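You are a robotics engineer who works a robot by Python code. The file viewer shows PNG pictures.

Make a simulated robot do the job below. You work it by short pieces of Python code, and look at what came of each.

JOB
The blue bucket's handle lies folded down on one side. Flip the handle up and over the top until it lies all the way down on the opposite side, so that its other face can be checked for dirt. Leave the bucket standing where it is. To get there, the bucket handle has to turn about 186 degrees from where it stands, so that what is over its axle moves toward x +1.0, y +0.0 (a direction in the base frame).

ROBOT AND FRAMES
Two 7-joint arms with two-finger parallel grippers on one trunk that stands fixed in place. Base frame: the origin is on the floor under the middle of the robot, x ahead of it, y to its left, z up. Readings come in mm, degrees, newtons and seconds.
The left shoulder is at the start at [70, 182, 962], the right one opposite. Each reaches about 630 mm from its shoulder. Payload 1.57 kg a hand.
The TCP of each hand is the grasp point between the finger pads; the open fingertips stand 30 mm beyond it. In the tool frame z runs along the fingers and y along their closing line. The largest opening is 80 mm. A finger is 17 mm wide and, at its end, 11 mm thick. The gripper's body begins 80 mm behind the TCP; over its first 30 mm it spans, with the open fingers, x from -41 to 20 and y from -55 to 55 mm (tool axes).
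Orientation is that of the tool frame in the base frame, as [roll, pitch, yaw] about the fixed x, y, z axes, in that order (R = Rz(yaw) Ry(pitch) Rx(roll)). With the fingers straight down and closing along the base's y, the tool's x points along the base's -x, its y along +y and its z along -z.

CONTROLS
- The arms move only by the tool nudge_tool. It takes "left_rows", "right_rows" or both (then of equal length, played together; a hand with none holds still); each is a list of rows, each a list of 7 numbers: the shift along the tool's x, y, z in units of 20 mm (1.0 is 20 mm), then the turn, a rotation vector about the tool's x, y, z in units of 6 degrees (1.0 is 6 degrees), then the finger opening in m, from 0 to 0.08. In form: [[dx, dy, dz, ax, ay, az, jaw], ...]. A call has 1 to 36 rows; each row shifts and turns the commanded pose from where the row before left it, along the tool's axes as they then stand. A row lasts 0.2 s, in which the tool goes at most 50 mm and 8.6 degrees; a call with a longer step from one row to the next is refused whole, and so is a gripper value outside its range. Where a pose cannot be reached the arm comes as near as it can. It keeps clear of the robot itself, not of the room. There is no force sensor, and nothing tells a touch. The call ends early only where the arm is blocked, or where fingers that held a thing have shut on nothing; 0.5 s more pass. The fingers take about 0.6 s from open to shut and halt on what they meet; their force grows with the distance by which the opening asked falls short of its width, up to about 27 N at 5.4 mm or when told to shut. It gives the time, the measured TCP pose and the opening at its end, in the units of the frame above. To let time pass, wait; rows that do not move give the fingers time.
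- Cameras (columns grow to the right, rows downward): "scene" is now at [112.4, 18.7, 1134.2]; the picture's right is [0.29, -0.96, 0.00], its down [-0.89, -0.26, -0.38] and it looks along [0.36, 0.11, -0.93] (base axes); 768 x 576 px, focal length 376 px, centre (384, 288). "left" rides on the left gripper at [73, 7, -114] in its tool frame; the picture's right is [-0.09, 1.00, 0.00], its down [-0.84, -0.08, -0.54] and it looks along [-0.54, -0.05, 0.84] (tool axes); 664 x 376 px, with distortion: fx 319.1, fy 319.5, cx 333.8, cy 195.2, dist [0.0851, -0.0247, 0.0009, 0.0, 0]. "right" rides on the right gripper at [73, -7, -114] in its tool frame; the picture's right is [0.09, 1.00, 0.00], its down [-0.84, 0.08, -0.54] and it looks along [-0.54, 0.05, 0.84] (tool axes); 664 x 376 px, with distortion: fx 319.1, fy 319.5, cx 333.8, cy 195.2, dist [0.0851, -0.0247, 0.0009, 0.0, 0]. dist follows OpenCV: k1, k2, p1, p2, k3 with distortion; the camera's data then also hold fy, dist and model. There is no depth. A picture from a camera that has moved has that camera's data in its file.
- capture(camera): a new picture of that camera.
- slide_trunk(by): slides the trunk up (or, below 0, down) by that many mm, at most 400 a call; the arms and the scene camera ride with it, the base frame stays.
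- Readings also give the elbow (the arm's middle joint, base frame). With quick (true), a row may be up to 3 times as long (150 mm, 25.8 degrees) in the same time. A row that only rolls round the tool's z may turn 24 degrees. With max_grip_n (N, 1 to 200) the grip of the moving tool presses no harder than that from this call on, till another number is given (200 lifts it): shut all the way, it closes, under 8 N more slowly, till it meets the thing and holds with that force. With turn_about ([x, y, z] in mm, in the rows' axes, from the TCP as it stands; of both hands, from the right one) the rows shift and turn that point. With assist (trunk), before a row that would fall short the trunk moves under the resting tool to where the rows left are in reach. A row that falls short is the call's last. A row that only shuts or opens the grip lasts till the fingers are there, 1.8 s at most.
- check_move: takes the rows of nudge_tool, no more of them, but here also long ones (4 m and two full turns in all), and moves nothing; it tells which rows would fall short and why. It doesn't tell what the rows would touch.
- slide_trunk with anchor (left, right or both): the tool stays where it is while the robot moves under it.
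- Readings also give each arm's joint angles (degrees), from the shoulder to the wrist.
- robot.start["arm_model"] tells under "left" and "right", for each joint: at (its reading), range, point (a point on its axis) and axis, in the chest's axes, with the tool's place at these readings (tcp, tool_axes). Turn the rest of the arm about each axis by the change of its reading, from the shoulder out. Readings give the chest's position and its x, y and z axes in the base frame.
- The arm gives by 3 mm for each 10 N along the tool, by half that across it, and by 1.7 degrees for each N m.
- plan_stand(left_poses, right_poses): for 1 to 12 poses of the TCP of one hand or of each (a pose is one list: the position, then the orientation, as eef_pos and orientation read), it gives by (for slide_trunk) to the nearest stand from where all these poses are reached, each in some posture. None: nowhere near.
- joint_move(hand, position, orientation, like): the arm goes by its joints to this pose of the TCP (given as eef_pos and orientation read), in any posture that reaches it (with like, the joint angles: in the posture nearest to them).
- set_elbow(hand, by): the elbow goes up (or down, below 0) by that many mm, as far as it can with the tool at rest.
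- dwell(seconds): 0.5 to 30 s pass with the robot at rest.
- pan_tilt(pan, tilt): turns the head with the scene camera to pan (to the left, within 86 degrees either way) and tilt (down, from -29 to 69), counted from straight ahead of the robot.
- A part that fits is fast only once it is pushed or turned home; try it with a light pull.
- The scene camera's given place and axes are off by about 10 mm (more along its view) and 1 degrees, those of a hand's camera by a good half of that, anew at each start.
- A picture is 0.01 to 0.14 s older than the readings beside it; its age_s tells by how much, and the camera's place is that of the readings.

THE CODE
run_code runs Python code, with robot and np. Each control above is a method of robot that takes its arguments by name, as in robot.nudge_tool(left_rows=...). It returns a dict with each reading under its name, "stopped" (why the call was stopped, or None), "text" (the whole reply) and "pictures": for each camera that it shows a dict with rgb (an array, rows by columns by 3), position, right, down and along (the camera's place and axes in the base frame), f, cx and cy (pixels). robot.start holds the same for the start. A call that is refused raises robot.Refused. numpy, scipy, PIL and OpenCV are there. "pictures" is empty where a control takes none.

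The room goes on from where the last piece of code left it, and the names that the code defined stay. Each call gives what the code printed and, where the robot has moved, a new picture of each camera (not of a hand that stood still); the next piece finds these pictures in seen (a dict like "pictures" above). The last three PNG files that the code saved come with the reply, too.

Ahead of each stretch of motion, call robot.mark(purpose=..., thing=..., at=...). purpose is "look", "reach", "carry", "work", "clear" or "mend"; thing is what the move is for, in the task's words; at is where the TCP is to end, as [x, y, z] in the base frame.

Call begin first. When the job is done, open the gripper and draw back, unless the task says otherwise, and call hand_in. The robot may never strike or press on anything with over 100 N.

Request:
begin()

```text
The code runs in /workdir/runs/start0.
time_s: 0.0
left_eef_pos: [305.0, 241.1, 608.6]
left_orientation: [-180.0, -0.1, -180.0]
left_width: 80.1
left_joint angles: [5.0, 17.8, 1.6, 109.1, 19.3, -113.7, 4.7]
left_elbow: [108.9, 247.7, 759.7]
right_eef_pos: [322.6, -67.6, 628.6]
right_orientation: [-179.9, -0.1, 179.9]
right_width: 79.9
right_joint angles: [30.6, 13.3, -47.3, 101.2, 32.9, -111.0, 53.1]
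right_elbow: [192.3, -219.4, 786.8]
trunk travel left (down, up): [-600.0, 340.0]
chest position: [1.4, 0.7, 960.6]
chest axes: [[1.0, 0.0, -0.002], [0.0, 1.0, -0.0007], [0.002, 0.0007, 1.0]]
head pan, tilt: [16.6, 67.9]
at 0 s; pictures: scene, right, left
```

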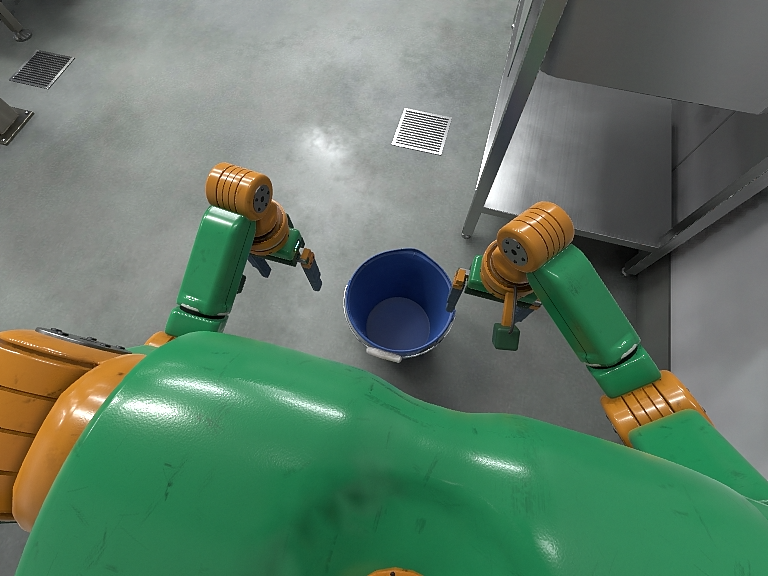

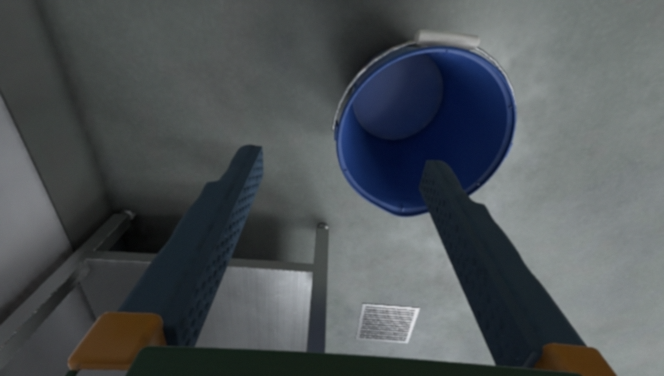

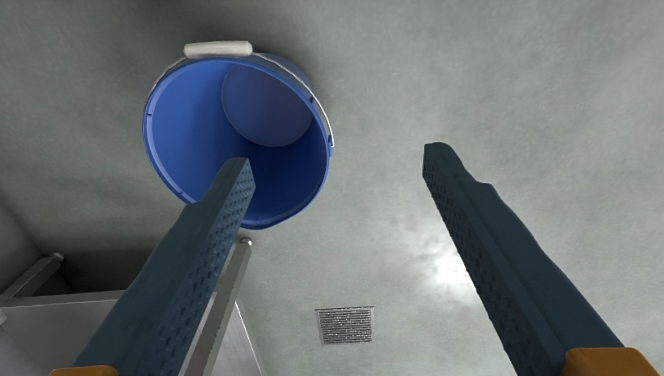

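```python
from PIL import Image
import json
S=robot.start
print(S.keys())
for k,v in S.items():
    if k not in('pictures','text'): print(k,v)
P=S['pictures']
for k,p in P.items():
    print(k,{a:b for a,b in p.items() if a!='rgb'})
def crop(p,box,s,name):
    im=Image.fromarray(np.asarray(p['rgb']).astype(np.uint8)).crop(box)
    im=im.resize((im.width*s,im.height*s),Image.BICUBIC); im.save(name)
crop(P['scene'],(330,235,470,375),7,'a.png')
crop(P['left'],(130,25,350,245),5,'b.png')
crop(P['right'],(315,15,535,235),5,'c.png')
```

```text
dict_keys(['stopped', 'text', 'time_s', 'left_eef_pos', 'left_orientation', 'left_width', 'left_joint angles', 'left_elbow', 'right_eef_pos', 'right_orientation', 'right_width', 'right_joint angles', 'right_elbow', 'trunk travel left (down, up)', 'chest position', 'chest axes', 'head pan, tilt', 'pictures', 'arm_model'])
stopped None
time_s 0.0
left_eef_pos [305.0, 241.1, 608.6]
left_orientation [-180.0, -0.1, -180.0]
left_width 80.1
left_joint angles [5.0, 17.8, 1.6, 109.1, 19.3, -113.7, 4.7]
left_elbow [108.9, 247.7, 759.7]
right_eef_pos [322.6, -67.6, 628.6]
right_orientation [-179.9, -0.1, 179.9]
right_width 79.9
right_joint angles [30.6, 13.3, -47.3, 101.2, 32.9, -111.0, 53.1]
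right_elbow [192.3, -219.4, 786.8]
trunk travel left (down, up) [-600.0, 340.0]
chest position [1.4, 0.7, 960.6]
chest axes [[1.0, 0.0, -0.002], [0.0, 1.0, -0.0007], [0.002, 0.0007, 1.0]]
head pan, tilt [16.6, 67.9]
arm_model {'left': {'at': [5.04, 17.84, 1.63, 109.15, 19.3, -113.68, 4.7], 'range': [[-66.0, 170.0], [-23.0, 147.0], [-147.0, 147.0], [2.0, 144.0], [-164.0, 164.0], [-115.0, 115.0], [-172.0, 172.0]], 'point': [[68.1, 129.1, 0.0], [68.1, 181.4, 0.1], [73.7, 201.5, -62.0], [109.0, 249.0, -204.7], [177.0, 250.9, -198.0], [301.9, 240.6, -142.6], [302.1, 240.6, -197.6]], 'axis': [[0.0, -1.0, -0.0007], [0.996, -0.0001, 0.0899], [-0.0856, -0.307, 0.9478], [0.0559, -0.9513, -0.3031], [-0.9117, 0.0752, -0.404], [-0.0818, -0.9966, -0.0008], [-0.0026, -0.0006, 1.0]], 'slides': [False, False, False, False, False, False, False], 'tcp': [302.5, 240.7, -352.6], 'tool_axes': [[-1.0, 0.0, -0.0026], [0.0, 1.0, 0.0006], [0.0026, 0.0006, -1.0]]}, 'right': {'at': [30.65, 13.31, -47.31, 101.2, 32.94, -110.99, 53.05], 'range': [[-66.0, 170.0], [-23.0, 147.0], [-147.0, 147.0], [2.0, 144.0], [-164.0, 164.0], [-115.0, 115.0], [-172.0, 172.0]], 'point': [[68.1, -130.5, -0.2], [68.1, -182.7, -0.2], [100.7, -197.7, -55.0], [191.8, -216.8, -178.3], [241.7, -170.6, -172.6], [318.4, -68.3, -123.2], [318.7, -68.3, -178.2]], 'axis': [[0.0, -1.0, -0.0007], [-0.8593, 0.0004, -0.5115], [0.4977, -0.2296, -0.8364], [0.5518, -0.6602, 0.5096], [0.5598, 0.7461, 0.3605], [0.7993, -0.601, 0.0028], [0.0037, 0.0002, -1.0]], 'slides': [False, False, False, False, False, False, False], 'tcp': [319.2, -68.3, -333.2], 'tool_axes': [[-1.0, -0.0002, -0.0037], [-0.0002, 1.0, 0.0002], [0.0037, 0.0002, -1.0]]}}
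scene {'position': array([ 112.4,   18.7, 1134.2]), 'right': array([ 2.853e-01, -9.584e-01,  1.000e-04]), 'down': array([-0.8885, -0.2645, -0.375 ]), 'along': array([ 0.3594,  0.1069, -0.927 ]), 'f': 375.5, 'cx': 384.0, 'cy': 288.0, 'age_s': 0.047}
right {'position': array([249.6, -72.9, 741.9]), 'right': array([-9.240e-02,  9.957e-01, -2.000e-04]), 'down': array([0.8373, 0.0777, 0.5413]), 'along': array([ 0.539 ,  0.0498, -0.8408]), 'f': 319.1, 'cx': 333.8, 'cy': 195.2, 'fy': 319.5, 'dist': array([ 0.0851, -0.0247,  0.0009,  0.    ,  0.    ]), 'model': 'radial', 'age_s': 0.05}
left {'position': array([231.2, 250. , 724.4]), 'right': array([ 0.0921,  0.9958, -0.0011]), 'down': array([ 0.8381, -0.077 ,  0.5399]), 'along': array([ 0.5376, -0.0505, -0.8417]), 'f': 319.1, 'cx': 333.8, 'cy': 195.2, 'fy': 319.5, 'dist': array([ 0.0851, -0.0247,  0.0009,  0.    ,  0.    ]), 'model': 'radial', 'age_s': 0.049}
at 0 s; pictures: a.png, b.png, c.png
```

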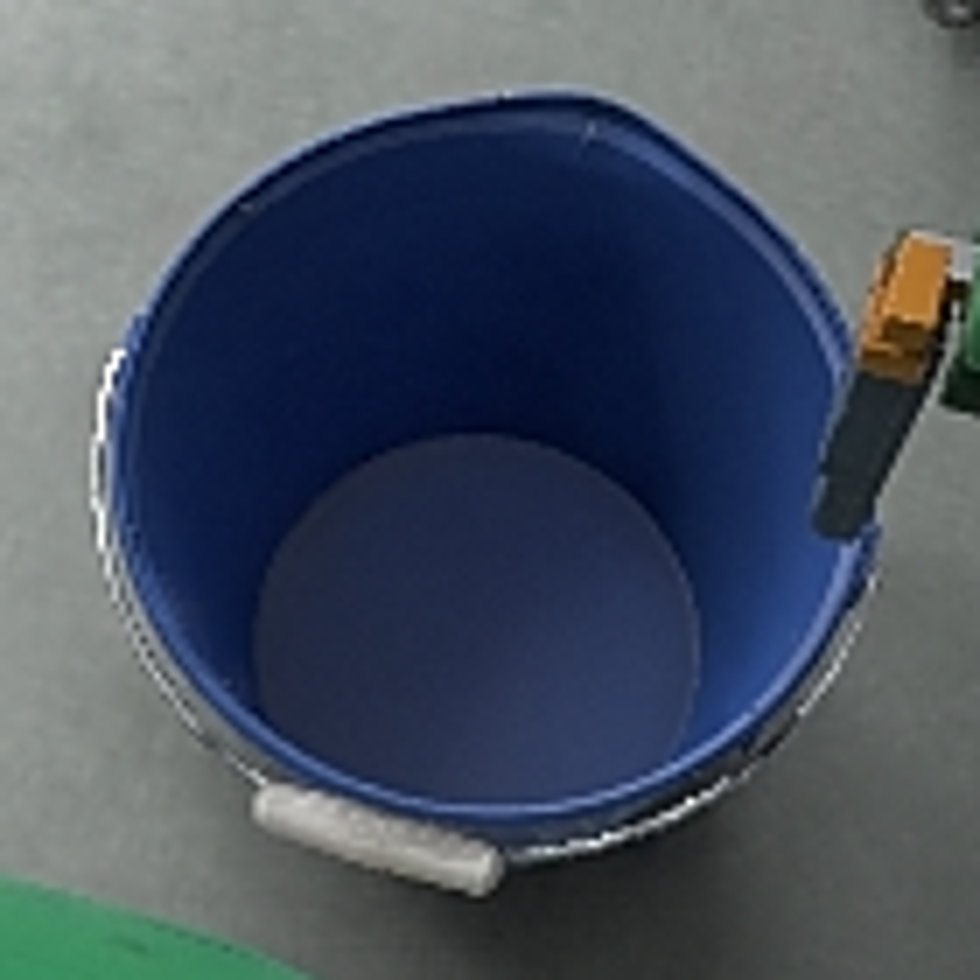

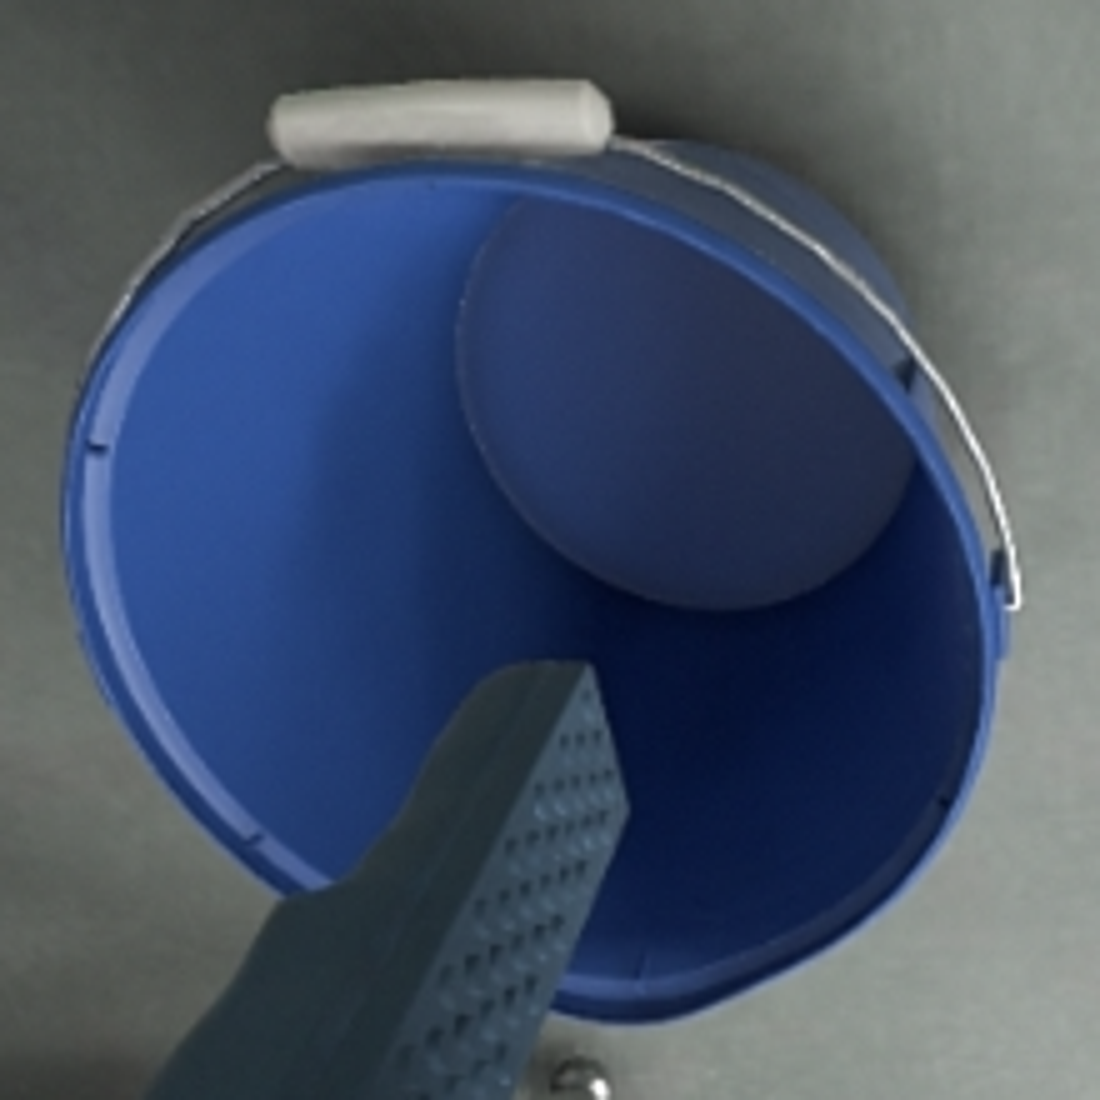

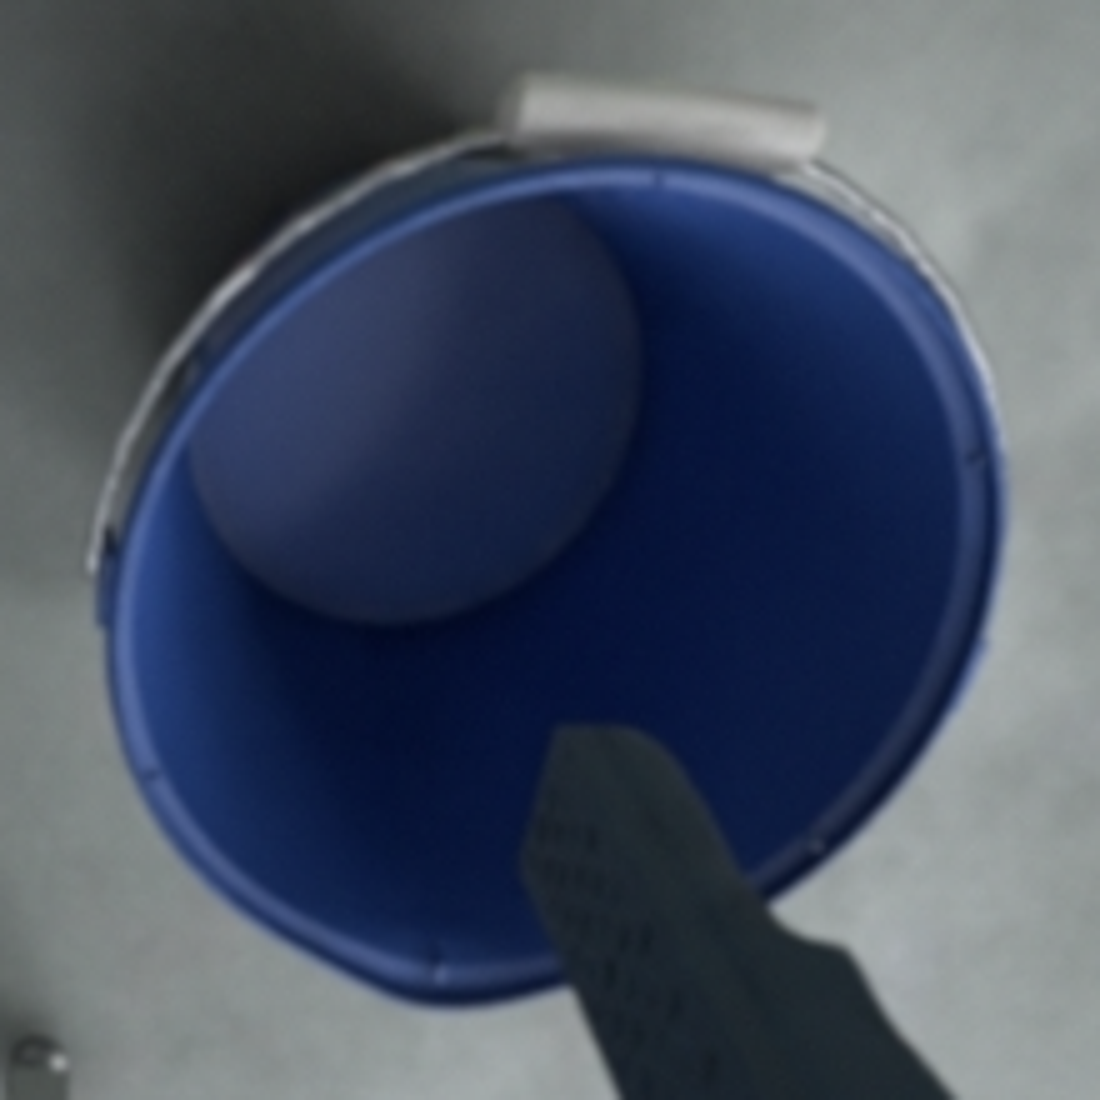

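```python
import cv2
from scipy.optimize import least_squares
from scipy.spatial.transform import Rotation as Rot
def Kd(p):
    K=np.array([[p['f'],0,p['cx']],[0,p.get('fy',p['f']),p['cy']],[0,0,1.]])
    return K,np.array(p.get('dist',np.zeros(5)),float)
def Rc(p):
    R=np.array([p['right'],p['down'],p['along']],float).T
    u,s,vt=np.linalg.svd(R); return u@vt
def ray(p,uv):
    K,d=Kd(p)
    n=cv2.undistortPoints(np.array([[uv]],float),K,d)[0,0]
    v=Rc(p)@np.array([n[0],n[1],1]); return np.array(p['position'],float),v/np.linalg.norm(v)
def proj(p,X):
    K,d=Kd(p); X=np.atleast_2d(np.array(X,float))
    Xc=(X-np.array(p['position']))@Rc(p)
    return cv2.projectPoints(Xc,np.zeros(3),np.zeros(3),K,d)[0][:,0]
def tri(obs):
    A=np.zeros((3,3));b=np.zeros(3)
    for p,uv in obs:
        o,v=ray(p,uv);M=np.eye(3)-np.outer(v,v);A+=M;b+=M@o
    X=np.linalg.solve(A,b)
    return X.round(1),[(proj(p,X)[0]-uv).round(1) for p,uv in obs]
def onz(p,uv,z):
    o,v=ray(p,uv); return o+v*(z-o[2])/v[2]
sc=lambda x,y:(P['scene'],np.array([330+x/7-.5,235+y/7-.5]))
le=lambda x,y:(P['left'],np.array([130+x/5-.5,25+y/5-.5]))
ri=lambda x,y:(P['right'],np.array([315+x/5-.5,15+y/5-.5]))
feat={'gripR':[sc(497,872),le(275,128),ri(510,108)],
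'gripL':[sc(258,806),le(600,118),ri(822,130)],
'mark_far':[sc(592,130),le(640,985),ri(440,972)],
'mark_near':[le(433,185),ri(660,178)],
'mark_farL':[sc(246,207),le(943,803),ri(815,847)],
'mark_farR':[le(250,840),ri(150,775)],
'mark_nearL':[sc(130,525),ri(977,458)],
'pivL':[sc(120,352),le(1016,604)],
'pivR':[sc(872,578),ri(93,570)],
'leg':[(P['scene'],np.array([466,235.])),le(580,1085),ri(42,1060)],
}
for k,o in feat.items(): print(k,*tri(o))
```

```text
gripR [292.6  39.6 248. ] [array([-3.3, -0.6]), array([-0.8,  5.1]), array([-3.2, -4.7])]
gripL [293.3 125.4 247. ] [array([-3.5, -1.6]), array([-2.6,  2.3]), array([-3.6, -3.3])]
mark_far [567.8  78.1 266.4] [array([-2. , -1.7]), array([-1.7,  0.6]), array([-1.7, -2.2])]
mark_near [305.4  85.7 263. ] [array([1. , 3.4]), array([ 0.7, -3.5])]
mark_farL [503.7 193.4 264.5] [array([-2.4, -2.4]), array([-2.7,  0.8]), array([-1.7, -3.4])]
mark_farR [496.6 -32.1 269.3] [array([0.3, 1.8]), array([ 0.1, -1.8])]
mark_nearL [364.8 181.6 294.4] [array([ 0.3, -1.4]), array([ 0.4, -2.5])]
pivL [456.6 225.7 203.7] [array([ 0. , -1.1]), array([-0.6, -1.7])]
pivR [402.6 -59.1 335. ] [array([ 0.5, -1.1]), array([ 0.5, -2. ])]
leg [805.4 -56.3  33.1] [array([-1.8, -1.5]), array([-1. ,  0.5]), array([-1.5, -1.7])]
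at 0 s; pictures: none, as the robot has not moved
```

```python
def cropim(p,box,s):
    im=Image.fromarray(np.asarray(p['rgb']).astype(np.uint8)).crop(box)
    return im.resize((im.width*s,im.height*s),Image.BICUBIC)
def mosaic(ims,name):
    W=sum(i.width for i in ims);H=max(i.height for i in ims)
    o=Image.new('RGB',(W,H));x=0
    for i in ims:o.paste(i,(x,0));x+=i.width
    o.save(name)
mosaic([cropim(P['scene'],(385,95,460,170),7),cropim(P['left'],(305,290,380,365),7),cropim(P['right'],(350,290,425,365),7)],'a.png')
mosaic([cropim(P['left'],(170,130,290,250),6),cropim(P['left'],(400,130,520,250),6)],'b.png')
mosaic([cropim(P['left'],(290,70,350,170),10),cropim(P['right'],(320,70,380,170),10)],'c.png')
```

```text
at 0 s; pictures: a.png, b.png, c.png
```

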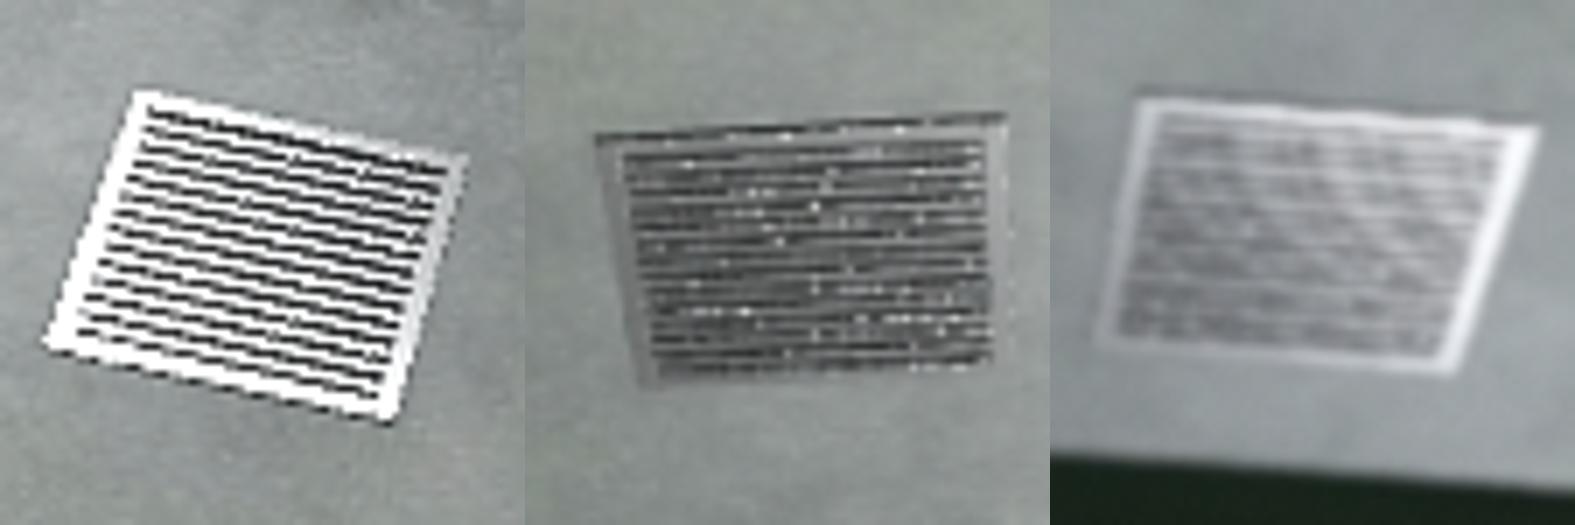

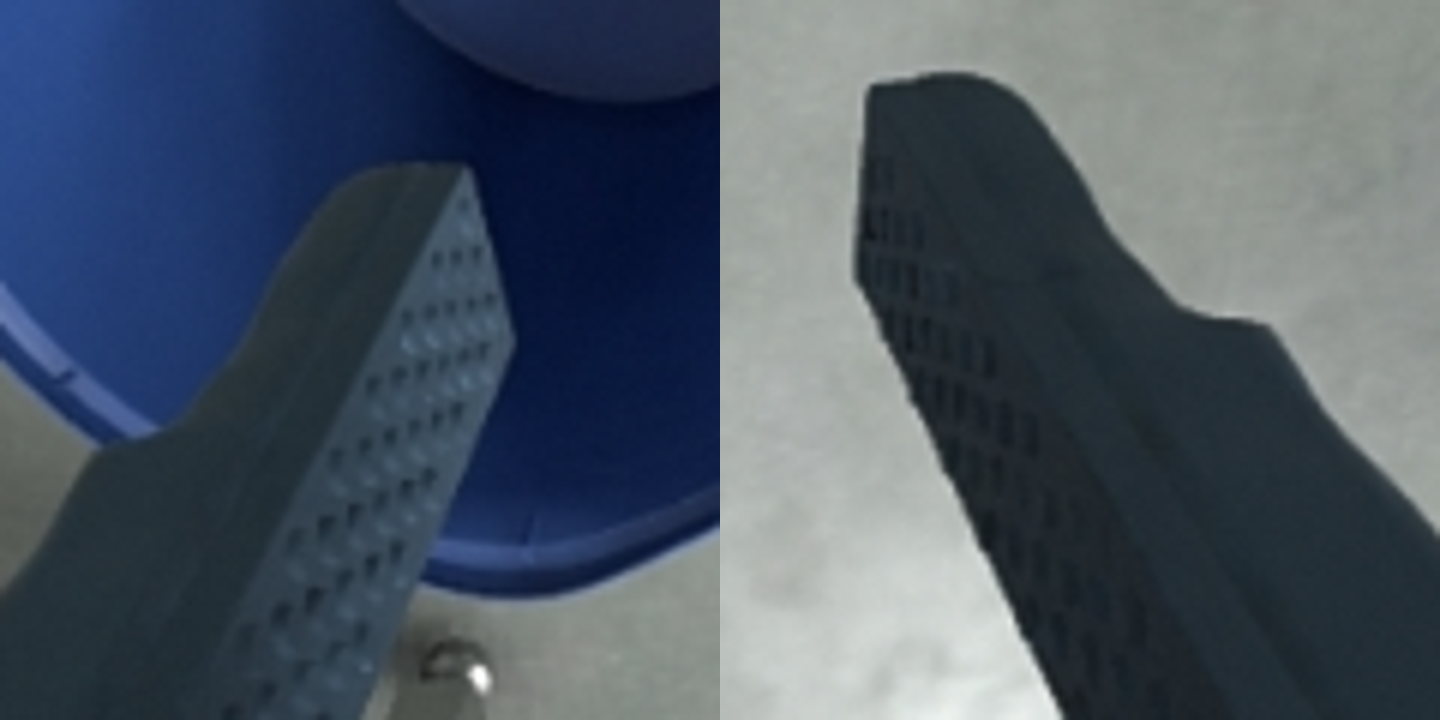

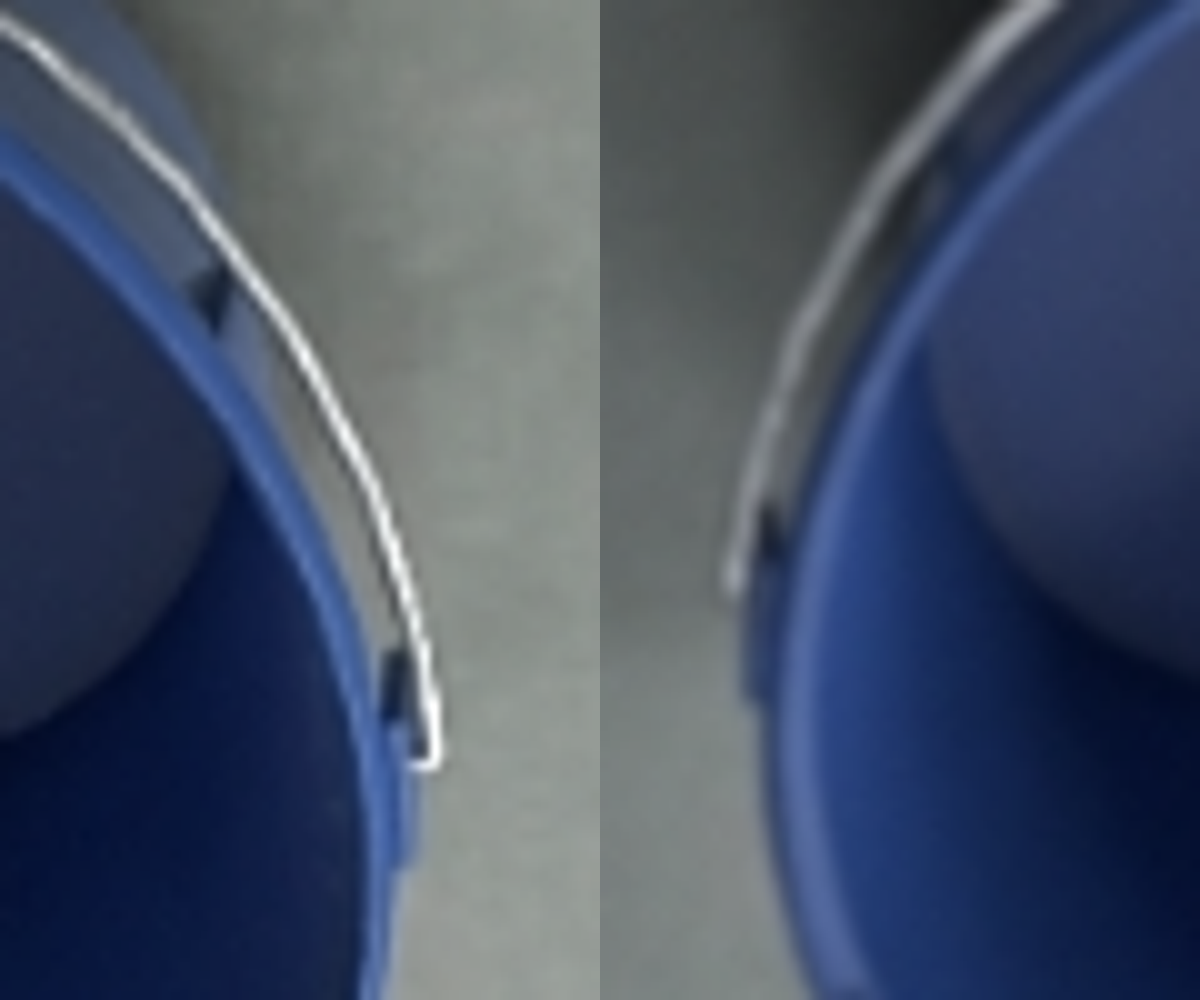

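```python
def corr(p,d):
    q=dict(p);R=Rc(p);R2=R@Rot.from_rotvec(np.radians(d[3:6])).as_matrix()
    q['position']=np.array(p['position'])+R@d[:3];q['right'],q['down'],q['along']=R2.T;return q
U=lambda x0,y0,s:(lambda x,y:np.array([x0+x/s,y0+y/s])-0.5)
us,ul,ur=U(330,235,7),U(130,25,5),U(315,15,5)
ds,dl,dr=U(385,95,7),U(305-75,290,7),U(350-150,290,7)
pts={
'dNL':{'scene':ds(40,343),'left':dl(1008,118),'right':dr(1540,127)},
'dNR':{'scene':ds(396,424),'left':dl(595,138),'right':dr(1137,97)},
'dFL':{'scene':ds(135,88),'left':dl(1006,372),'right':dr(1456,378)},
'dFR':{'scene':ds(470,156),'left':dl(638,390),'right':dr(1095,346)},
'gR':{'scene':us(497,872),'left':ul(280,128),'right':ur(510,108)},
'gL':{'scene':us(258,806),'left':ul(600,118),'right':ur(818,132)},
'mF':{'scene':us(592,130),'left':ul(640,985),'right':ur(440,972)},
'mN':{'left':ul(433,185),'right':ur(660,178)},
'mFL':{'scene':us(246,207),'left':ul(943,803),'right':ur(815,847)},
'mFR':{'left':ul(250,840),'right':ur(150,775)},
}
rim={'scene':[us(*a) for a in [(200,218),(300,140),(150,300),(115,520),(160,640),(250,752),(600,818),(750,735),(835,622),(800,268)]],
'left':[ul(*a) for a in [(62,520),(75,420),(140,295),(250,198),(600,180),(750,255),(880,372),(965,510),(995,700),(950,835),(880,918),(200,820),(110,695)]],
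'right':[ur(*a) for a in [(105,650),(130,500),(200,370),(320,252),(450,185),(900,240),(985,380),(1008,520),(950,725),(850,845),(150,820),(230,905)]]}
bot={'scene':[us(*a) for a in [(255,650),(300,515),(400,445),(480,432),(600,470),(680,570),(698,660)]],
'left':[ul(*a) for a in [(500,222),(458,340),(490,470),(580,570),(720,612),(850,565),(905,490)]],
'right':[ur(*a) for a in [(195,480),(260,580),(390,625),(530,575),(620,460),(642,340),(600,225)]]}
names=list(pts);cams=['scene','left','right']
X0=[tri([(P[c],uv) for c,uv in pts[n].items()])[0] for n in names]
def res(v,verb=False):
    C={c:corr(P[c],v[6*i:6*i+6]) for i,c in enumerate(cams)}
    r=[]
    for i,c in enumerate(cams):
        s=1 if c=='scene' else .55
        r+=list(v[6*i:6*i+3]/(np.array([6,6,9])*s))+list(v[6*i+3:6*i+6]/(.7*s))
    X=dict(zip(names,v[18:18+3*len(names)].reshape(-1,3)))
    cx,cy,zr,Rr,Rb=v[-5:]
    for n in names:
        for c,uv in pts[n].items():
            e=proj(C[c],X[n])[0]-uv; r+=list(e/(1. if n[0]=='g' else .5))
            if verb: print(n,c,e.round(1),X[n].round(1))
        if n[0]=='d': r.append((X[n][2]-3)/1.5)
    zm=np.mean([X[n][2] for n in names if n[0]=='m'])
    r+=[(X[n][2]-zm)/.5 for n in names if n[0]=='m']+[(X['gR'][2]-X['gL'][2])/.5]
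    for c in cams:
        e=[np.hypot(*(onz(C[c],uv,zr)[:2]-[cx,cy]))-Rr for uv in rim[c]]; r+=list(np.array(e)/1.2)
        e2=[np.hypot(*(onz(C[c],uv,6)[:2]-[cx,cy]))-Rb for uv in bot[c]]; r+=list(np.array(e2)/2)
        if verb: print(c,np.round(e,1),np.round(e2,1))
    return np.array(r)
v0=np.r_[np.zeros(18),np.ravel(X0),435,80,265,137,95]
sol=least_squares(res,v0,loss='soft_l1');v=sol.x;res(v,True)
print(v[:18].reshape(3,6).round(2),v[-5:].round(1))
CAL={c:v[6*i:6*i+6] for i,c in enumerate(cams)}
C={c:corr(P[c],CAL[c]) for c in cams}
for z in(240,245,250,255,260):
    print(z,onz(C['left'],ul(1016,604),z).round(1),onz(C['right'],ur(93,570),z).round(1),onz(C['scene'],us(118,354),z).round(1))
```

```text
dNL scene [0.3 0.1] [1144.8  303.2    2.7]
dNL left [-0.1  0. ] [1144.8  303.2    2.7]
dNL right [0.4 0.1] [1144.8  303.2    2.7]
dNR scene [-0.2 -0.3] [1143.2  102.2    2.8]
dNR left [-0.4  0.1] [1143.2  102.2    2.8]
dNR right [ 0.1 -0.2] [1143.2  102.2    2.8]
dFL scene [ 0.4 -0.1] [1343.1  300.4    3.4]
dFL left [0.8 0.1] [1343.1  300.4    3.4]
dFL right [-0.1 -0.4] [1343.1  300.4    3.4]
dFR scene [-0.3  0.1] [1342.   103.9    3.1]
dFR left [ 0.1 -0.2] [1342.   103.9    3.1]
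dFR right [-0.5  0.3] [1342.   103.9    3.1]
gR scene [-0.6  0.1] [293.1  43.3 241.8]
gR left [-0.   1.1] [293.1  43.3 241.8]
gR right [-0.1 -0.8] [293.1  43.3 241.8]
gL scene [-0.3 -0.4] [294.2 129.3 241.8]
gL left [-0.1 -0.7] [294.2 129.3 241.8]
gL right [-0.2  0.5] [294.2 129.3 241.8]
mF scene [-0.3  0.1] [573.5  81.  256.1]
mF left [-0.1 -0.1] [573.5  81.  256.1]
mF right [-0.1  0.2] [573.5  81.  256.1]
mN left [0.  0.1] [306.1  85.  256.1]
mN right [-0.  -0.1] [306.1  85.  256.1]
mFL scene [-0.1 -0.2] [507.9 197.9 256.1]
mFL left [-0.1  0.4] [507.9 197.9 256.1]
mFL right [ 0.1 -0.5] [507.9 197.9 256.1]
mFR left [ 0.1 -0.1] [501.7 -34.2 256.2]
mFR right [-0.1  0.1] [501.7 -34.2 256.2]
scene [ 1.5  2.8 -1.5 -1.4 -1.   2.3  1.8 -0.2 -1.8 -4.3] [-2.  -0.6  0.2  0.9  0.6 -1.2 -0.7]
left [ 0.4 -0.  -0.1  1.8  0.8 -1.  -1.9 -1.3  0.2  1.1  2.  -1.  -0.3] [ 0.3 -0.1 -0.4  0.8  0.5 -0.1 -0.1]
right [-0.1 -0.1  0.1  0.5  0.1  1.4 -1.  -0.8  0.6 -0.1  1.1 -0.7] [ 0.2  0.   0.6 -0.7 -1.3  0.6  3.1]
[[ -3.05  -4.96 -14.21   0.02  -0.33   0.8 ]
 [ -0.73  -0.48   8.72   0.04   0.17  -0.31]
 [ -0.12  -1.15  -0.38   0.4   -0.27  -0.04]] [438.2  83.8 262.1 138.7 101.1]
240 [444.5 228.3 240. ] [436.6 -59.5 240. ] [443.3 229.1 240. ]
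245 [442.3 228.5 245. ] [434.8 -59.6 245. ] [441.5 228.  245. ]
250 [440.2 228.8 250. ] [432.9 -59.8 250. ] [439.7 226.8 250. ]
255 [438. 229. 255.] [431.  -59.9 255. ] [437.8 225.7 255. ]
260 [435.8 229.2 260. ] [429.1 -60.  260. ] [436.  224.5 260. ]
at 0 s; pictures: none, as the robot has not moved
```

```python
def RT(o): return Rot.from_euler('xyz',o,degrees=True).as_matrix()
def eul(R): return Rot.from_matrix(R).as_euler('xyz',degrees=True)
R0=RT(S['left_orientation']);p0=np.array(S['left_eef_pos'])
tips=np.array([[8.5,-40,30],[-8.5,-40,30],[8.5,40,30],[-8.5,40,30]])
print(proj(P['left'],p0+tips@R0.T).round(1),proj(C['left'],p0+tips@R0.T).round(1))
print('cam in tool',R0.T@(P['left']['position']-p0), RT(S['right_orientation']).T@(P['right']['position']-S['right_eef_pos']))
def toolR(th,psi=0,s=1):
    # th: tilt of closing line about the axle; psi: swing about closing line (fingers toward -y); s=+1: camera on +y side
    th,psi=np.radians([th,psi])
    c=np.array([np.cos(th),0,np.sin(th)]);a=np.array([np.sin(th),0,-np.cos(th)])
    z=a*np.cos(psi)+np.array([0,-1,0])*np.sin(psi)
    y=s*c;x=np.cross(y,z)
    return np.array([x,y,z]).T
print(toolR(0))
for s in(1,-1):
  for th in (45,60,75,90):
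    for psi in (0,20,40,60,80):
        R=toolR(th,psi,s);p=np.array([294,86,242])-R[:,2]*24
        try:
            r=robot.plan_stand(left_poses=[list(p)+list(eul(R))]);print(s,th,psi,r['text'][:160].replace('\n',' '))
        except Exception as e: print(s,th,psi,e)
```

```text
[[248.5 154.5]
 [256.3 183.8]
 [410.1 140.8]
 [408.8 171.6]] [[244.3 152.9]
 [252.5 183.9]
 [415.6 139.3]
 [413.7 171.9]]
cam in tool [  74.00199662    8.9        -115.67101839] [  73.18827311   -5.62491569 -113.16278983]
[[-0.  1.  0.]
 [ 1.  0.  0.]
 [ 0.  0. -1.]]
1 45 0 by: -300.0
1 45 20 by: -300.0
1 45 40 by: -300.0
1 45 60 by: -400.0
1 45 80 by: -500.0
1 60 0 by: -300.0
1 60 20 by: -300.0
1 60 40 by: -400.0
1 60 60 by: -400.0
1 60 80 by: -500.0
1 75 0 by: None
1 75 20 by: -400.0
1 75 40 by: -400.0
1 75 60 by: -400.0
1 75 80 by: -500.0
1 90 0 by: None
1 90 20 by: None
1 90 40 by: -400.0
1 90 60 by: -500.0
1 90 80 by: -500.0
-1 45 0 by: -300.0
-1 45 20 by: -300.0
-1 45 40 by: -300.0
-1 45 60 by: -400.0
-1 45 80 by: -500.0
-1 60 0 by: -300.0
-1 60 20 by: -300.0
-1 60 40 by: -400.0
-1 60 60 by: -400.0
-1 60 80 by: -500.0
-1 75 0 by: None
-1 75 20 by: -400.0
-1 75 40 by: -400.0
-1 75 60 by: -400.0
-1 75 80 by: -500.0
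-1 90 0 by: None
-1 90 20 by: None
-1 90 40 by: -400.0
-1 90 60 by: -500.0
-1 90 80 by: -500.0
at 0 s; pictures: scene
```

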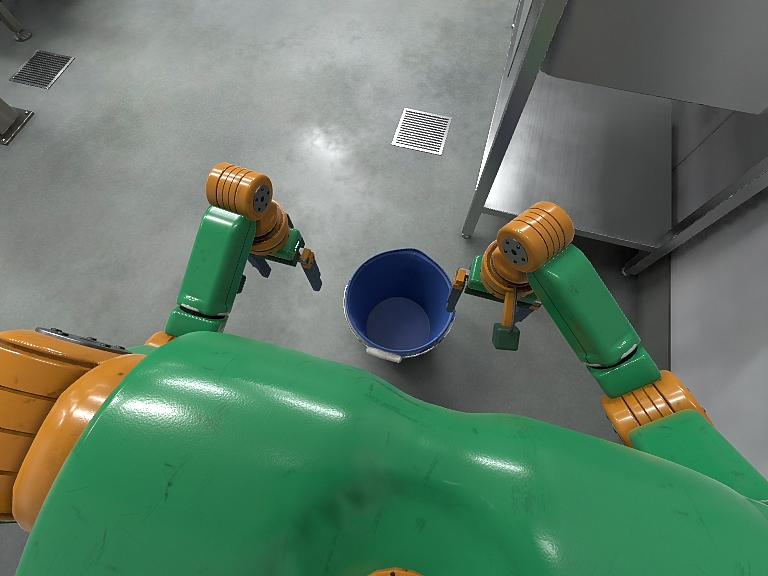

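```python
from scipy.spatial.transform import Slerp
AX=np.array([439.,83.,247.]);RH=145.5;YAW=-1.2
Rz=lambda d:Rot.from_euler('z',d,degrees=True).as_matrix()
def G(phi,yo=0):
    f=np.radians(phi);return AX+Rz(YAW)@np.array([-RH*np.cos(f),yo,RH*np.sin(f)])
def pose(phi,th,psi,depth,coff=0,yo=0):
    R=Rz(YAW)@toolR(th,psi,1)
    return G(phi,yo)-R[:,2]*(30-depth)+R[:,1]*coff,R
def rows(p,R,path):
    out=[]
    for q,Q,w in path:
        out.append([float(x) for x in list(R.T@(q-p)/20)+list(np.degrees(Rot.from_matrix(R.T@Q).as_rotvec())/6)+[w/1000]])
        p,R=q,Q
    return out
def line(p,R,q,Q,n,w0,w1,ease=True):
    sl=Slerp([0,1],Rot.from_matrix([R,Q]));o=[]
    for i in range(1,n+1):
        t=i/n;t=(0.5*t+0.5*(3*t*t-2*t**3)) if ease else t
        o.append((p+(q-p)*t,sl(min(t,1)).as_matrix(),w0+(w1-w0)*t))
    return o
keys=[pose(-3,50,12,-25,35),pose(-3,50,12,15,12),pose(25,45,12,18),pose(55,36,12,22),pose(90,34,12,22),pose(120,33,12,20),pose(145,33,12,16),pose(168,33,12,10),pose(180,35,12,0)]
r=robot.plan_stand(left_poses=[list(p)+list(eul(R)) for p,R in keys]);print(r['text'])
for dz in (380,400,430):
    path=[(p+[0,0,dz],R,58) for p,R in keys]
    r=robot.check_move(left_rows=rows(p0,R0,path));print(dz,r['text'],[k for k in r])
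pr=np.array(S['right_eef_pos']);Rr=RT(S['right_orientation'])
r=robot.check_move(right_rows=rows(pr,Rr,[(pr+[-15,-130,-10],Rr,80)]));print(r['text'])
for uv in [(466,237),(624,273),(670,280),(670,370)]: print(onz(C['scene'],np.array(uv,float),0).round())
print([k[0].round() for k in keys])
```

```text
by: None
380 left hand would fall short: row 1, 3, 4, 5 (row 1: joint 4 at its end (1 is at the shoulder); short by 63.0 mm and 41.0 degrees; another posture of the arm reaches the last pose; with assist the robot looks for a place from which the rows are in reach) ['stopped', 'text', 'left hand would fall short', 'pictures']
400 left hand would fall short: row 1, 3, 4, 5 (row 1: joint 4 at its end (1 is at the shoulder); short by 84.0 mm and 51.0 degrees; another posture of the arm reaches the last pose; with assist the robot looks for a place from which the rows are in reach) ['stopped', 'text', 'left hand would fall short', 'pictures']
430 left hand would fall short: row 1, 2, 3, 4, 5 (row 1: joint 4 at its end (1 is at the shoulder); short by 104.0 mm and 58.0 degrees; another posture of the arm reaches the last pose; with assist the robot looks for a place from which the rows are in reach) ['stopped', 'text', 'left hand would fall short', 'pictures']
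every row is in reach
[817. -62.   0.]
[ 823. -594.    0.]
[ 838. -740.    0.]
[ 532. -741.    0.]
[array([275.,  98., 301.]), array([290.,  89., 258.]), array([299.,  88., 317.]), array([351.,  87., 373.]), array([435.,  85., 399.]), array([506.,  84., 381.]), array([551.,  84., 342.]), array([571.,  84., 294.]), array([568.,  87., 271.])]
at 0 s; pictures: scene
```

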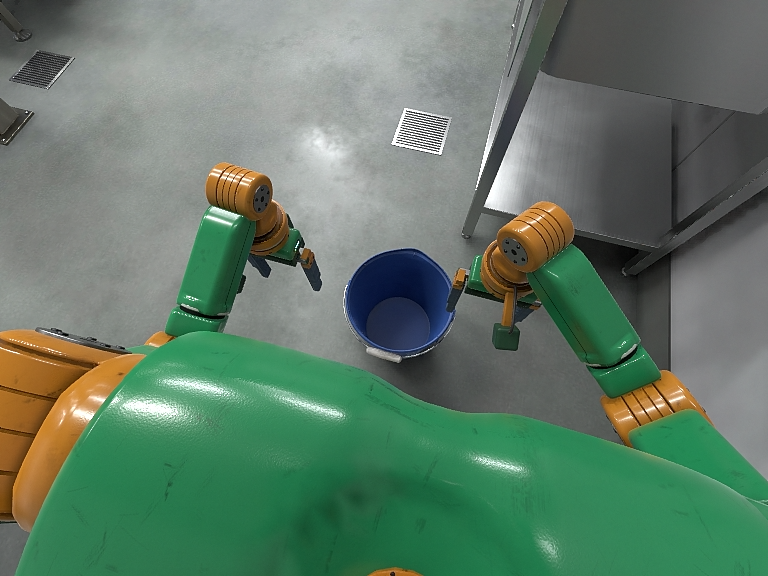

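```python
M=S['arm_model']['left']
def fk(q):
    R=np.eye(3);t=np.zeros(3);ptsj=[]
    for i in range(7):
        a=np.array(M['axis'][i]);a/=np.linalg.norm(a);pt=np.array(M['point'][i])
        ptsj.append(R@pt+t)
        Ri=Rot.from_rotvec(a*np.radians(q[i]-M['at'][i])).as_matrix()
        t=t+R@(pt-Ri@pt);R=R@Ri
    return R@np.array(M['tcp'])+t,R@np.array(M['tool_axes']).T,ptsj
for q4 in(2,10,20,30,60,109,130,144):
    q=list(M['at']);q[3]=q4;_,_,pj=fk(q);print(q4,np.linalg.norm(pj[5]-pj[1]).round(1))
for dz in(300,340,400):
    sh=np.array([69.5,182,961-dz])
    print(dz,[int(np.linalg.norm(p-210*R[:,2]-sh)) for p,R in keys])
print([(p-210*R[:,2]).round() for p,R in keys])
```

```text
2 420.7
10 422.3
20 421.4
30 417.3
60 386.2
109 280.6
130 218.6
144 173.1
300 [236, 282, 221, 208, 272, 347, 401, 439, 443]
340 [198, 244, 186, 188, 261, 337, 388, 423, 425]
400 [142, 188, 138, 170, 256, 330, 376, 405, 403]
[array([119., 145., 433.]), array([134., 136., 390.]), array([155., 135., 462.]), array([231., 133., 539.]), array([321., 131., 569.]), array([396., 130., 553.]), array([440., 130., 514.]), array([460., 130., 466.]), array([451., 133., 439.])]
at 0 s; pictures: none, as the robot has not moved
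```

```python
keys=[pose(-3,54,42,-45,12),pose(-3,54,42,14,12),pose(25,50,45,18,10),pose(55,40,42,22),pose(90,34,24,22),pose(115,34,13,20),pose(145,34,13,16),pose(168,34,13,10),pose(180,36,13,0)]
print(robot.plan_stand(left_poses=[list(p)+list(eul(R)) for p,R in keys])['text'])
for dz in (360,375,390):
    sh=np.array([69.5,182,961-dz])
    path=[(p+[0,0,dz],R,58) for p,R in keys]
    r=robot.check_move(left_rows=rows(p0,R0,path));print(dz,[int(np.linalg.norm(p-210*R[:,2]-sh)) for p,R in keys],r['text'])
print(keys[0][0],eul(keys[0][1]),np.degrees(Rot.from_matrix(R0.T@keys[0][1]).magnitude()))
lo,hi=np.array(M['range']).T
def ik(p,R,q0,ch):
    def f(q):
        a,B,_=fk(q);return np.r_[a+ch-p,200*Rot.from_matrix(B.T@R).as_rotvec(),0.02*(q-q0)]
    s=least_squares(f,np.clip(q0,lo+.01,hi-.01),bounds=(lo,hi));return s.x,np.abs(s.fun[:6]).max()
q=np.array(M['at']);pp,RR=p0,R0
for p,R in keys:
    for a,B,_ in line(pp,RR,p+[0,0,375],R,8,0,0):
        q,e=ik(a,B,q,np.array([1.4,.7,960.6]))
    pp,RR=a,B;print(q.round(),round(e,1),fk(q)[2][3].round())
```

```text
by: None
360 [255, 277, 232, 221, 263, 318, 381, 414, 415] every row is in reach
375 [242, 264, 220, 214, 261, 317, 378, 409, 409] every row is in reach
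390 [229, 250, 209, 208, 260, 316, 375, 405, 404] every row is in reach
[256.75276645 137.01333958 281.85403995] [118.36577773  23.16030948  52.72882653] 124.54106551558827
[-46.  67. -16. 122.  17.  11. -51.] 0.0 [ 19. 381. -78.]
[-17.  58. -40. 115.  14.   2. -49.] 0.0 [  47.  359. -127.]
[ -3.  73. -46. 129.  26.  -6. -41.] 0.0 [ 80. 386. -79.]
[ 33.  73. -57. 131.  65. -28. -52.] 0.0 [123. 384. -63.]
[ 57.  48. -57. 116.  60. -67. -38.] 0.0 [210. 331. -76.]
[ 65.  33. -63.  95.  52. -73. -40.] 0.0 [250. 282. -71.]
[ 65.  21. -64.  65.  53. -59. -55.] 0.0 [264. 241. -78.]
[ 64.  11. -64.  41.  57. -47. -69.] 0.0 [268. 203. -87.]
[ 60.  11. -65.  40.  55. -41. -68.] 0.0 [ 262.  204. -100.]
at 0 s; pictures: scene
```

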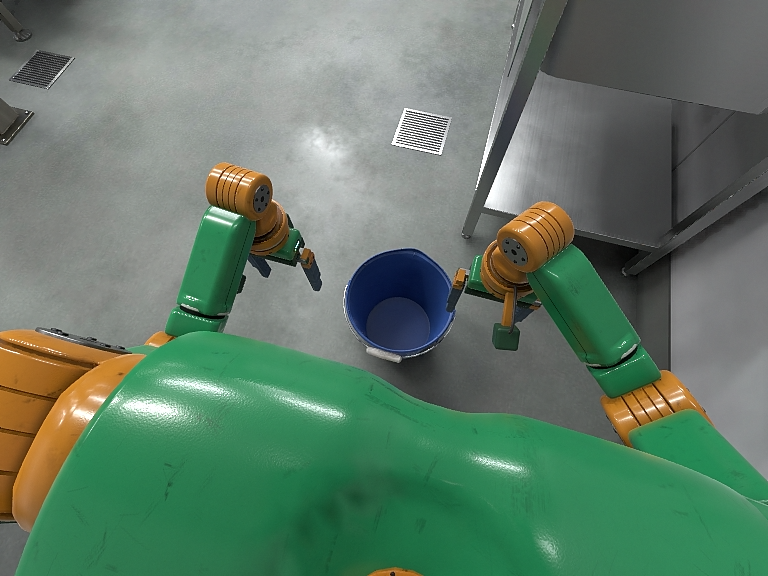

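```python
PS=lambda ks:robot.plan_stand(left_poses=[[float(x) for x in list(p)+list(eul(R))] for p,R in ks])['text']
print([PS([k]) for k in keys])
for th in(34,37,40,44):
  for psi in(5,13):
    print(th,psi,[PS([pose(f,th,psi,d)]) for f,d in((145,16),(168,10),(180,0))])
for th,psi in((54,42),(48,42),(45,42),(45,48),(42,45),(50,55)):
    ks=[pose(-3,th,psi,-45,12),pose(-3,th,psi,14,12),pose(25,th-3,psi,18,10),pose(55,38,40,22)]
    q=np.array(M['at']);pp,RR=p0,R0;o=[]
    for p,R in ks:
        for a,B,_ in line(pp,RR,p+[0,0,385],R,6,0,0):
            q,e=ik(a,B,q,np.array([1.4,.7,960.6]))
        pp,RR=a,B;o.append((int(q[3]),int(q[5])))
    print(th,psi,o)
```

```text
['by: -300.0', 'by: -300.0', 'by: -300.0', 'by: -200.0', 'by: -200.0', 'by: -300.0', 'by: -400.0', 'by: -500.0', 'by: -500.0']
34 5 ['by: -400.0', 'by: -500.0', 'by: -500.0']
34 13 ['by: -400.0', 'by: -500.0', 'by: -500.0']
37 5 ['by: -400.0', 'by: -500.0', 'by: -500.0']
37 13 ['by: -400.0', 'by: -500.0', 'by: -500.0']
40 5 ['by: -400.0', 'by: -500.0', 'by: -500.0']
40 13 ['by: -500.0', 'by: -500.0', 'by: -500.0']
44 5 ['by: -500.0', 'by: -500.0', 'by: -500.0']
44 13 ['by: -500.0', 'by: -500.0', 'by: -500.0']
54 42 [(125, 9), (118, 0), (134, -13), (133, -40)]
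48 42 [(128, 5), (120, -5), (135, -19), (133, -43)]
45 42 [(129, 3), (120, -9), (135, -24), (133, -46)]
45 48 [(120, -54), (114, -50), (128, -58), (133, -74)]
42 45 [(125, -50), (118, -48), (131, -59), (133, -73)]
50 55 [(107, -68), (104, -62), (120, -64), (133, -79)]
at 0 s; pictures: scene
```

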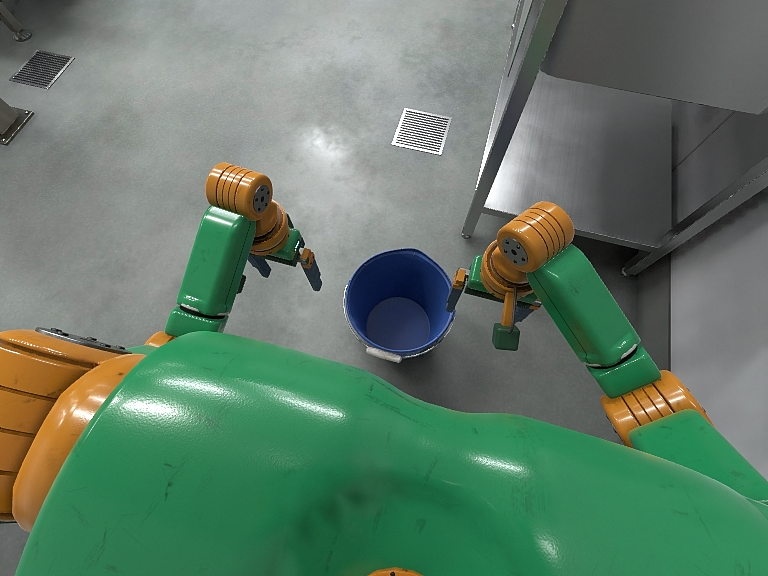

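```python
keys=[pose(-3,50,52,-50,12),pose(-3,50,52,18,12),pose(25,47,52,22,10),pose(55,38,46,24),pose(90,33,26,22),pose(115,33,13,20),pose(145,33,13,16),pose(168,33,13,10),pose(180,34,13,0)]
for dz in (385,400,420):
    sh=np.array([69.5,182,961-dz])
    path=[(p+[0,0,dz],R,58) for p,R in keys]
    r=robot.check_move(left_rows=rows(p0,R0,path));print(dz,[int(np.linalg.norm(p-210*R[:,2]-sh)) for p,R in keys],r['text'])
DZ=400
print(keys[0][0],eul(keys[0][1]),np.degrees(Rot.from_matrix(R0.T@keys[0][1]).magnitude()))
L=rows(p0,R0,line(p0,R0,keys[0][0]+[0,0,DZ+15],keys[0][1],20,80,60))
Rw=rows(pr,Rr,line(pr,Rr,pr+[-15,-125,-5],Rr,20,80,80))
print(robot.check_move(left_rows=L,right_rows=Rw)['text'],max(np.linalg.norm(x[3:6])*6 for x in L))
q=np.array(M['at']);pp,RR=p0,R0
for p,R in keys:
    for a,B,_ in line(pp,RR,p+[0,0,DZ],R,12,0,0):
        q,e=ik(a,B,q,np.array([1.4,.7,960.6]))
    pp,RR=a,B;print(q.round(),round(e,1),fk(q)[2][3].round())
p,R=keys[0]
print((p+np.array([[x,y,30] for y in(-41,-30,30,41) for x in(-8.5,8.5)])@R.T).round())
```

```text
385 [271, 284, 238, 225, 265, 319, 379, 409, 410] every row is in reach
400 [259, 272, 228, 219, 264, 318, 377, 405, 406] every row is in reach
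420 [244, 256, 215, 213, 265, 319, 375, 400, 400] every row is in reach
[265.04160794 149.69859808 280.23681713] [117.32093587  30.43254124  44.36434452] 128.16338527594507
every row is in reach 7.994191156587084
[ -40.   34.   17.  117.  105.  -58. -142.] 0.0 [ -29.  309. -150.]
[ -27.   29.    0.  112.   91.  -51. -136.] 0.0 [   3.  288. -180.]
[ -22.   36.    3.  127.   85.  -54. -109.] 0.0 [  23.  312. -170.]
[  4.  41.  -4. 130.  75. -68. -74.] 0.0 [ 102.  324. -164.]
[ 42.  30. -26. 115.  55. -91. -53.] 0.0 [ 212.  284. -130.]
[ 55.  20. -37.  94.  40. -91. -53.] 0.0 [ 250.  245. -105.]
[ 59.  13. -40.  66.  39. -74. -65.] 0.0 [262. 217. -97.]
[ 60.   7. -40.  45.  39. -60. -74.] 0.0 [265. 195. -95.]
[ 57.   7. -41.  44.  39. -55. -75.] 0.0 [ 260.  195. -106.]
[[247. 121. 241.]
 [258. 131. 233.]
 [254. 121. 250.]
 [265. 131. 241.]
 [293. 120. 296.]
 [303. 130. 287.]
 [300. 120. 304.]
 [310. 130. 295.]]
at 0 s; pictures: scene
```

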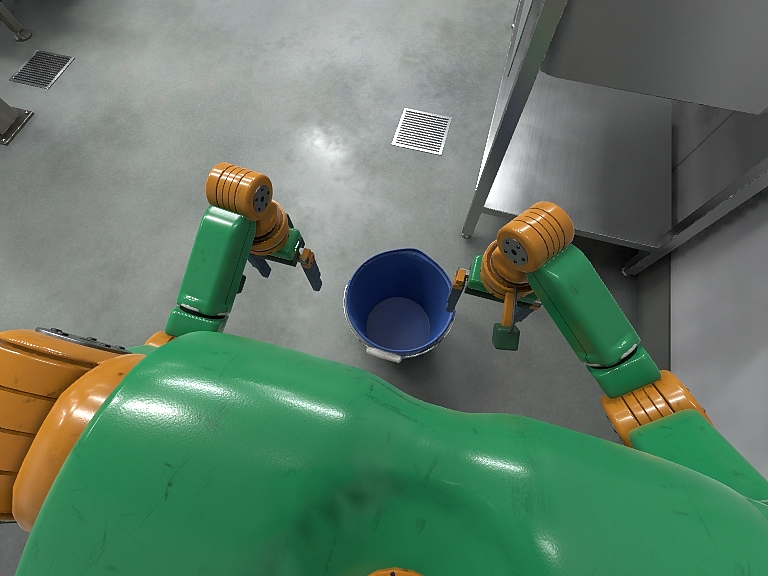

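```python
def brief(r): print(r['text'])
robot.mark(purpose="reach",thing="bucket handle",at=[float(x) for x in keys[0][0]+[0,0,15]])
r1=robot.nudge_tool(left_rows=L,right_rows=Rw);brief(r1)
err=np.linalg.norm(np.array(r1['left_eef_pos'])-(keys[0][0]+[0,0,DZ+15]))
print(err,list(r1['pictures']))
if r1['stopped'] is None and err<6:
    r2=robot.slide_trunk(by=-DZ);brief(r2)
```

```text
time_s: 5.0
left_eef_pos: [264.3, 150.8, 695.9]
left_orientation: [117.1, 30.6, 44.1]
left_width: 58.9
left_joint angles: [-44.3, 41.6, 16.7, 119.6, 111.4, -50.9, -142.6]
left_elbow: [-26.2, 334.1, 831.0]
right_eef_pos: [307.0, -192.0, 623.4]
right_orientation: [-179.9, -0.2, 179.9]
right_width: 79.9
right_joint angles: [25.0, 45.1, -42.6, 113.0, 49.9, -97.8, 46.3]
right_elbow: [154.4, -325.7, 820.9]
left joints allow a turn about the tool's z of: [30.0, -350.0]
right joints allow a turn about the tool's z of: [140.0, -230.0]
trunk travel left (down, up): [-600.0, 340.0]
chest position: [1.1, 0.0, 962.7]
chest axes: [[1.0, 0.0, -0.0011], [0.0, 1.0, -0.0003], [0.0011, 0.0003, 1.0]]
head pan, tilt: [16.6, 67.9]
1.484210242884631 []
time_s: 10.5
left_eef_pos: [264.5, 149.5, 295.7]
left_orientation: [117.1, 30.6, 44.1]
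left_width: 58.9
left_joint angles: [-44.7, 41.9, 16.7, 120.1, 111.6, -50.4, -142.5]
left_elbow: [-26.4, 333.1, 436.8]
right_eef_pos: [306.5, -192.7, 224.6]
right_orientation: [-179.9, -0.1, 179.9]
right_width: 79.9
right_joint angles: [25.0, 45.5, -42.6, 113.3, 50.2, -97.9, 46.4]
right_elbow: [151.3, -325.5, 421.6]
trunk travel left (down, up): [-200.0, 740.0]
chest position: [0.2, 0.7, 562.5]
chest axes: [[1.0, 0.0, -0.0011], [0.0, 1.0, -0.0003], [0.0011, 0.0003, 1.0]]
head pan, tilt: [16.6, 67.9]
at 11 s; pictures: scene, right, left
```

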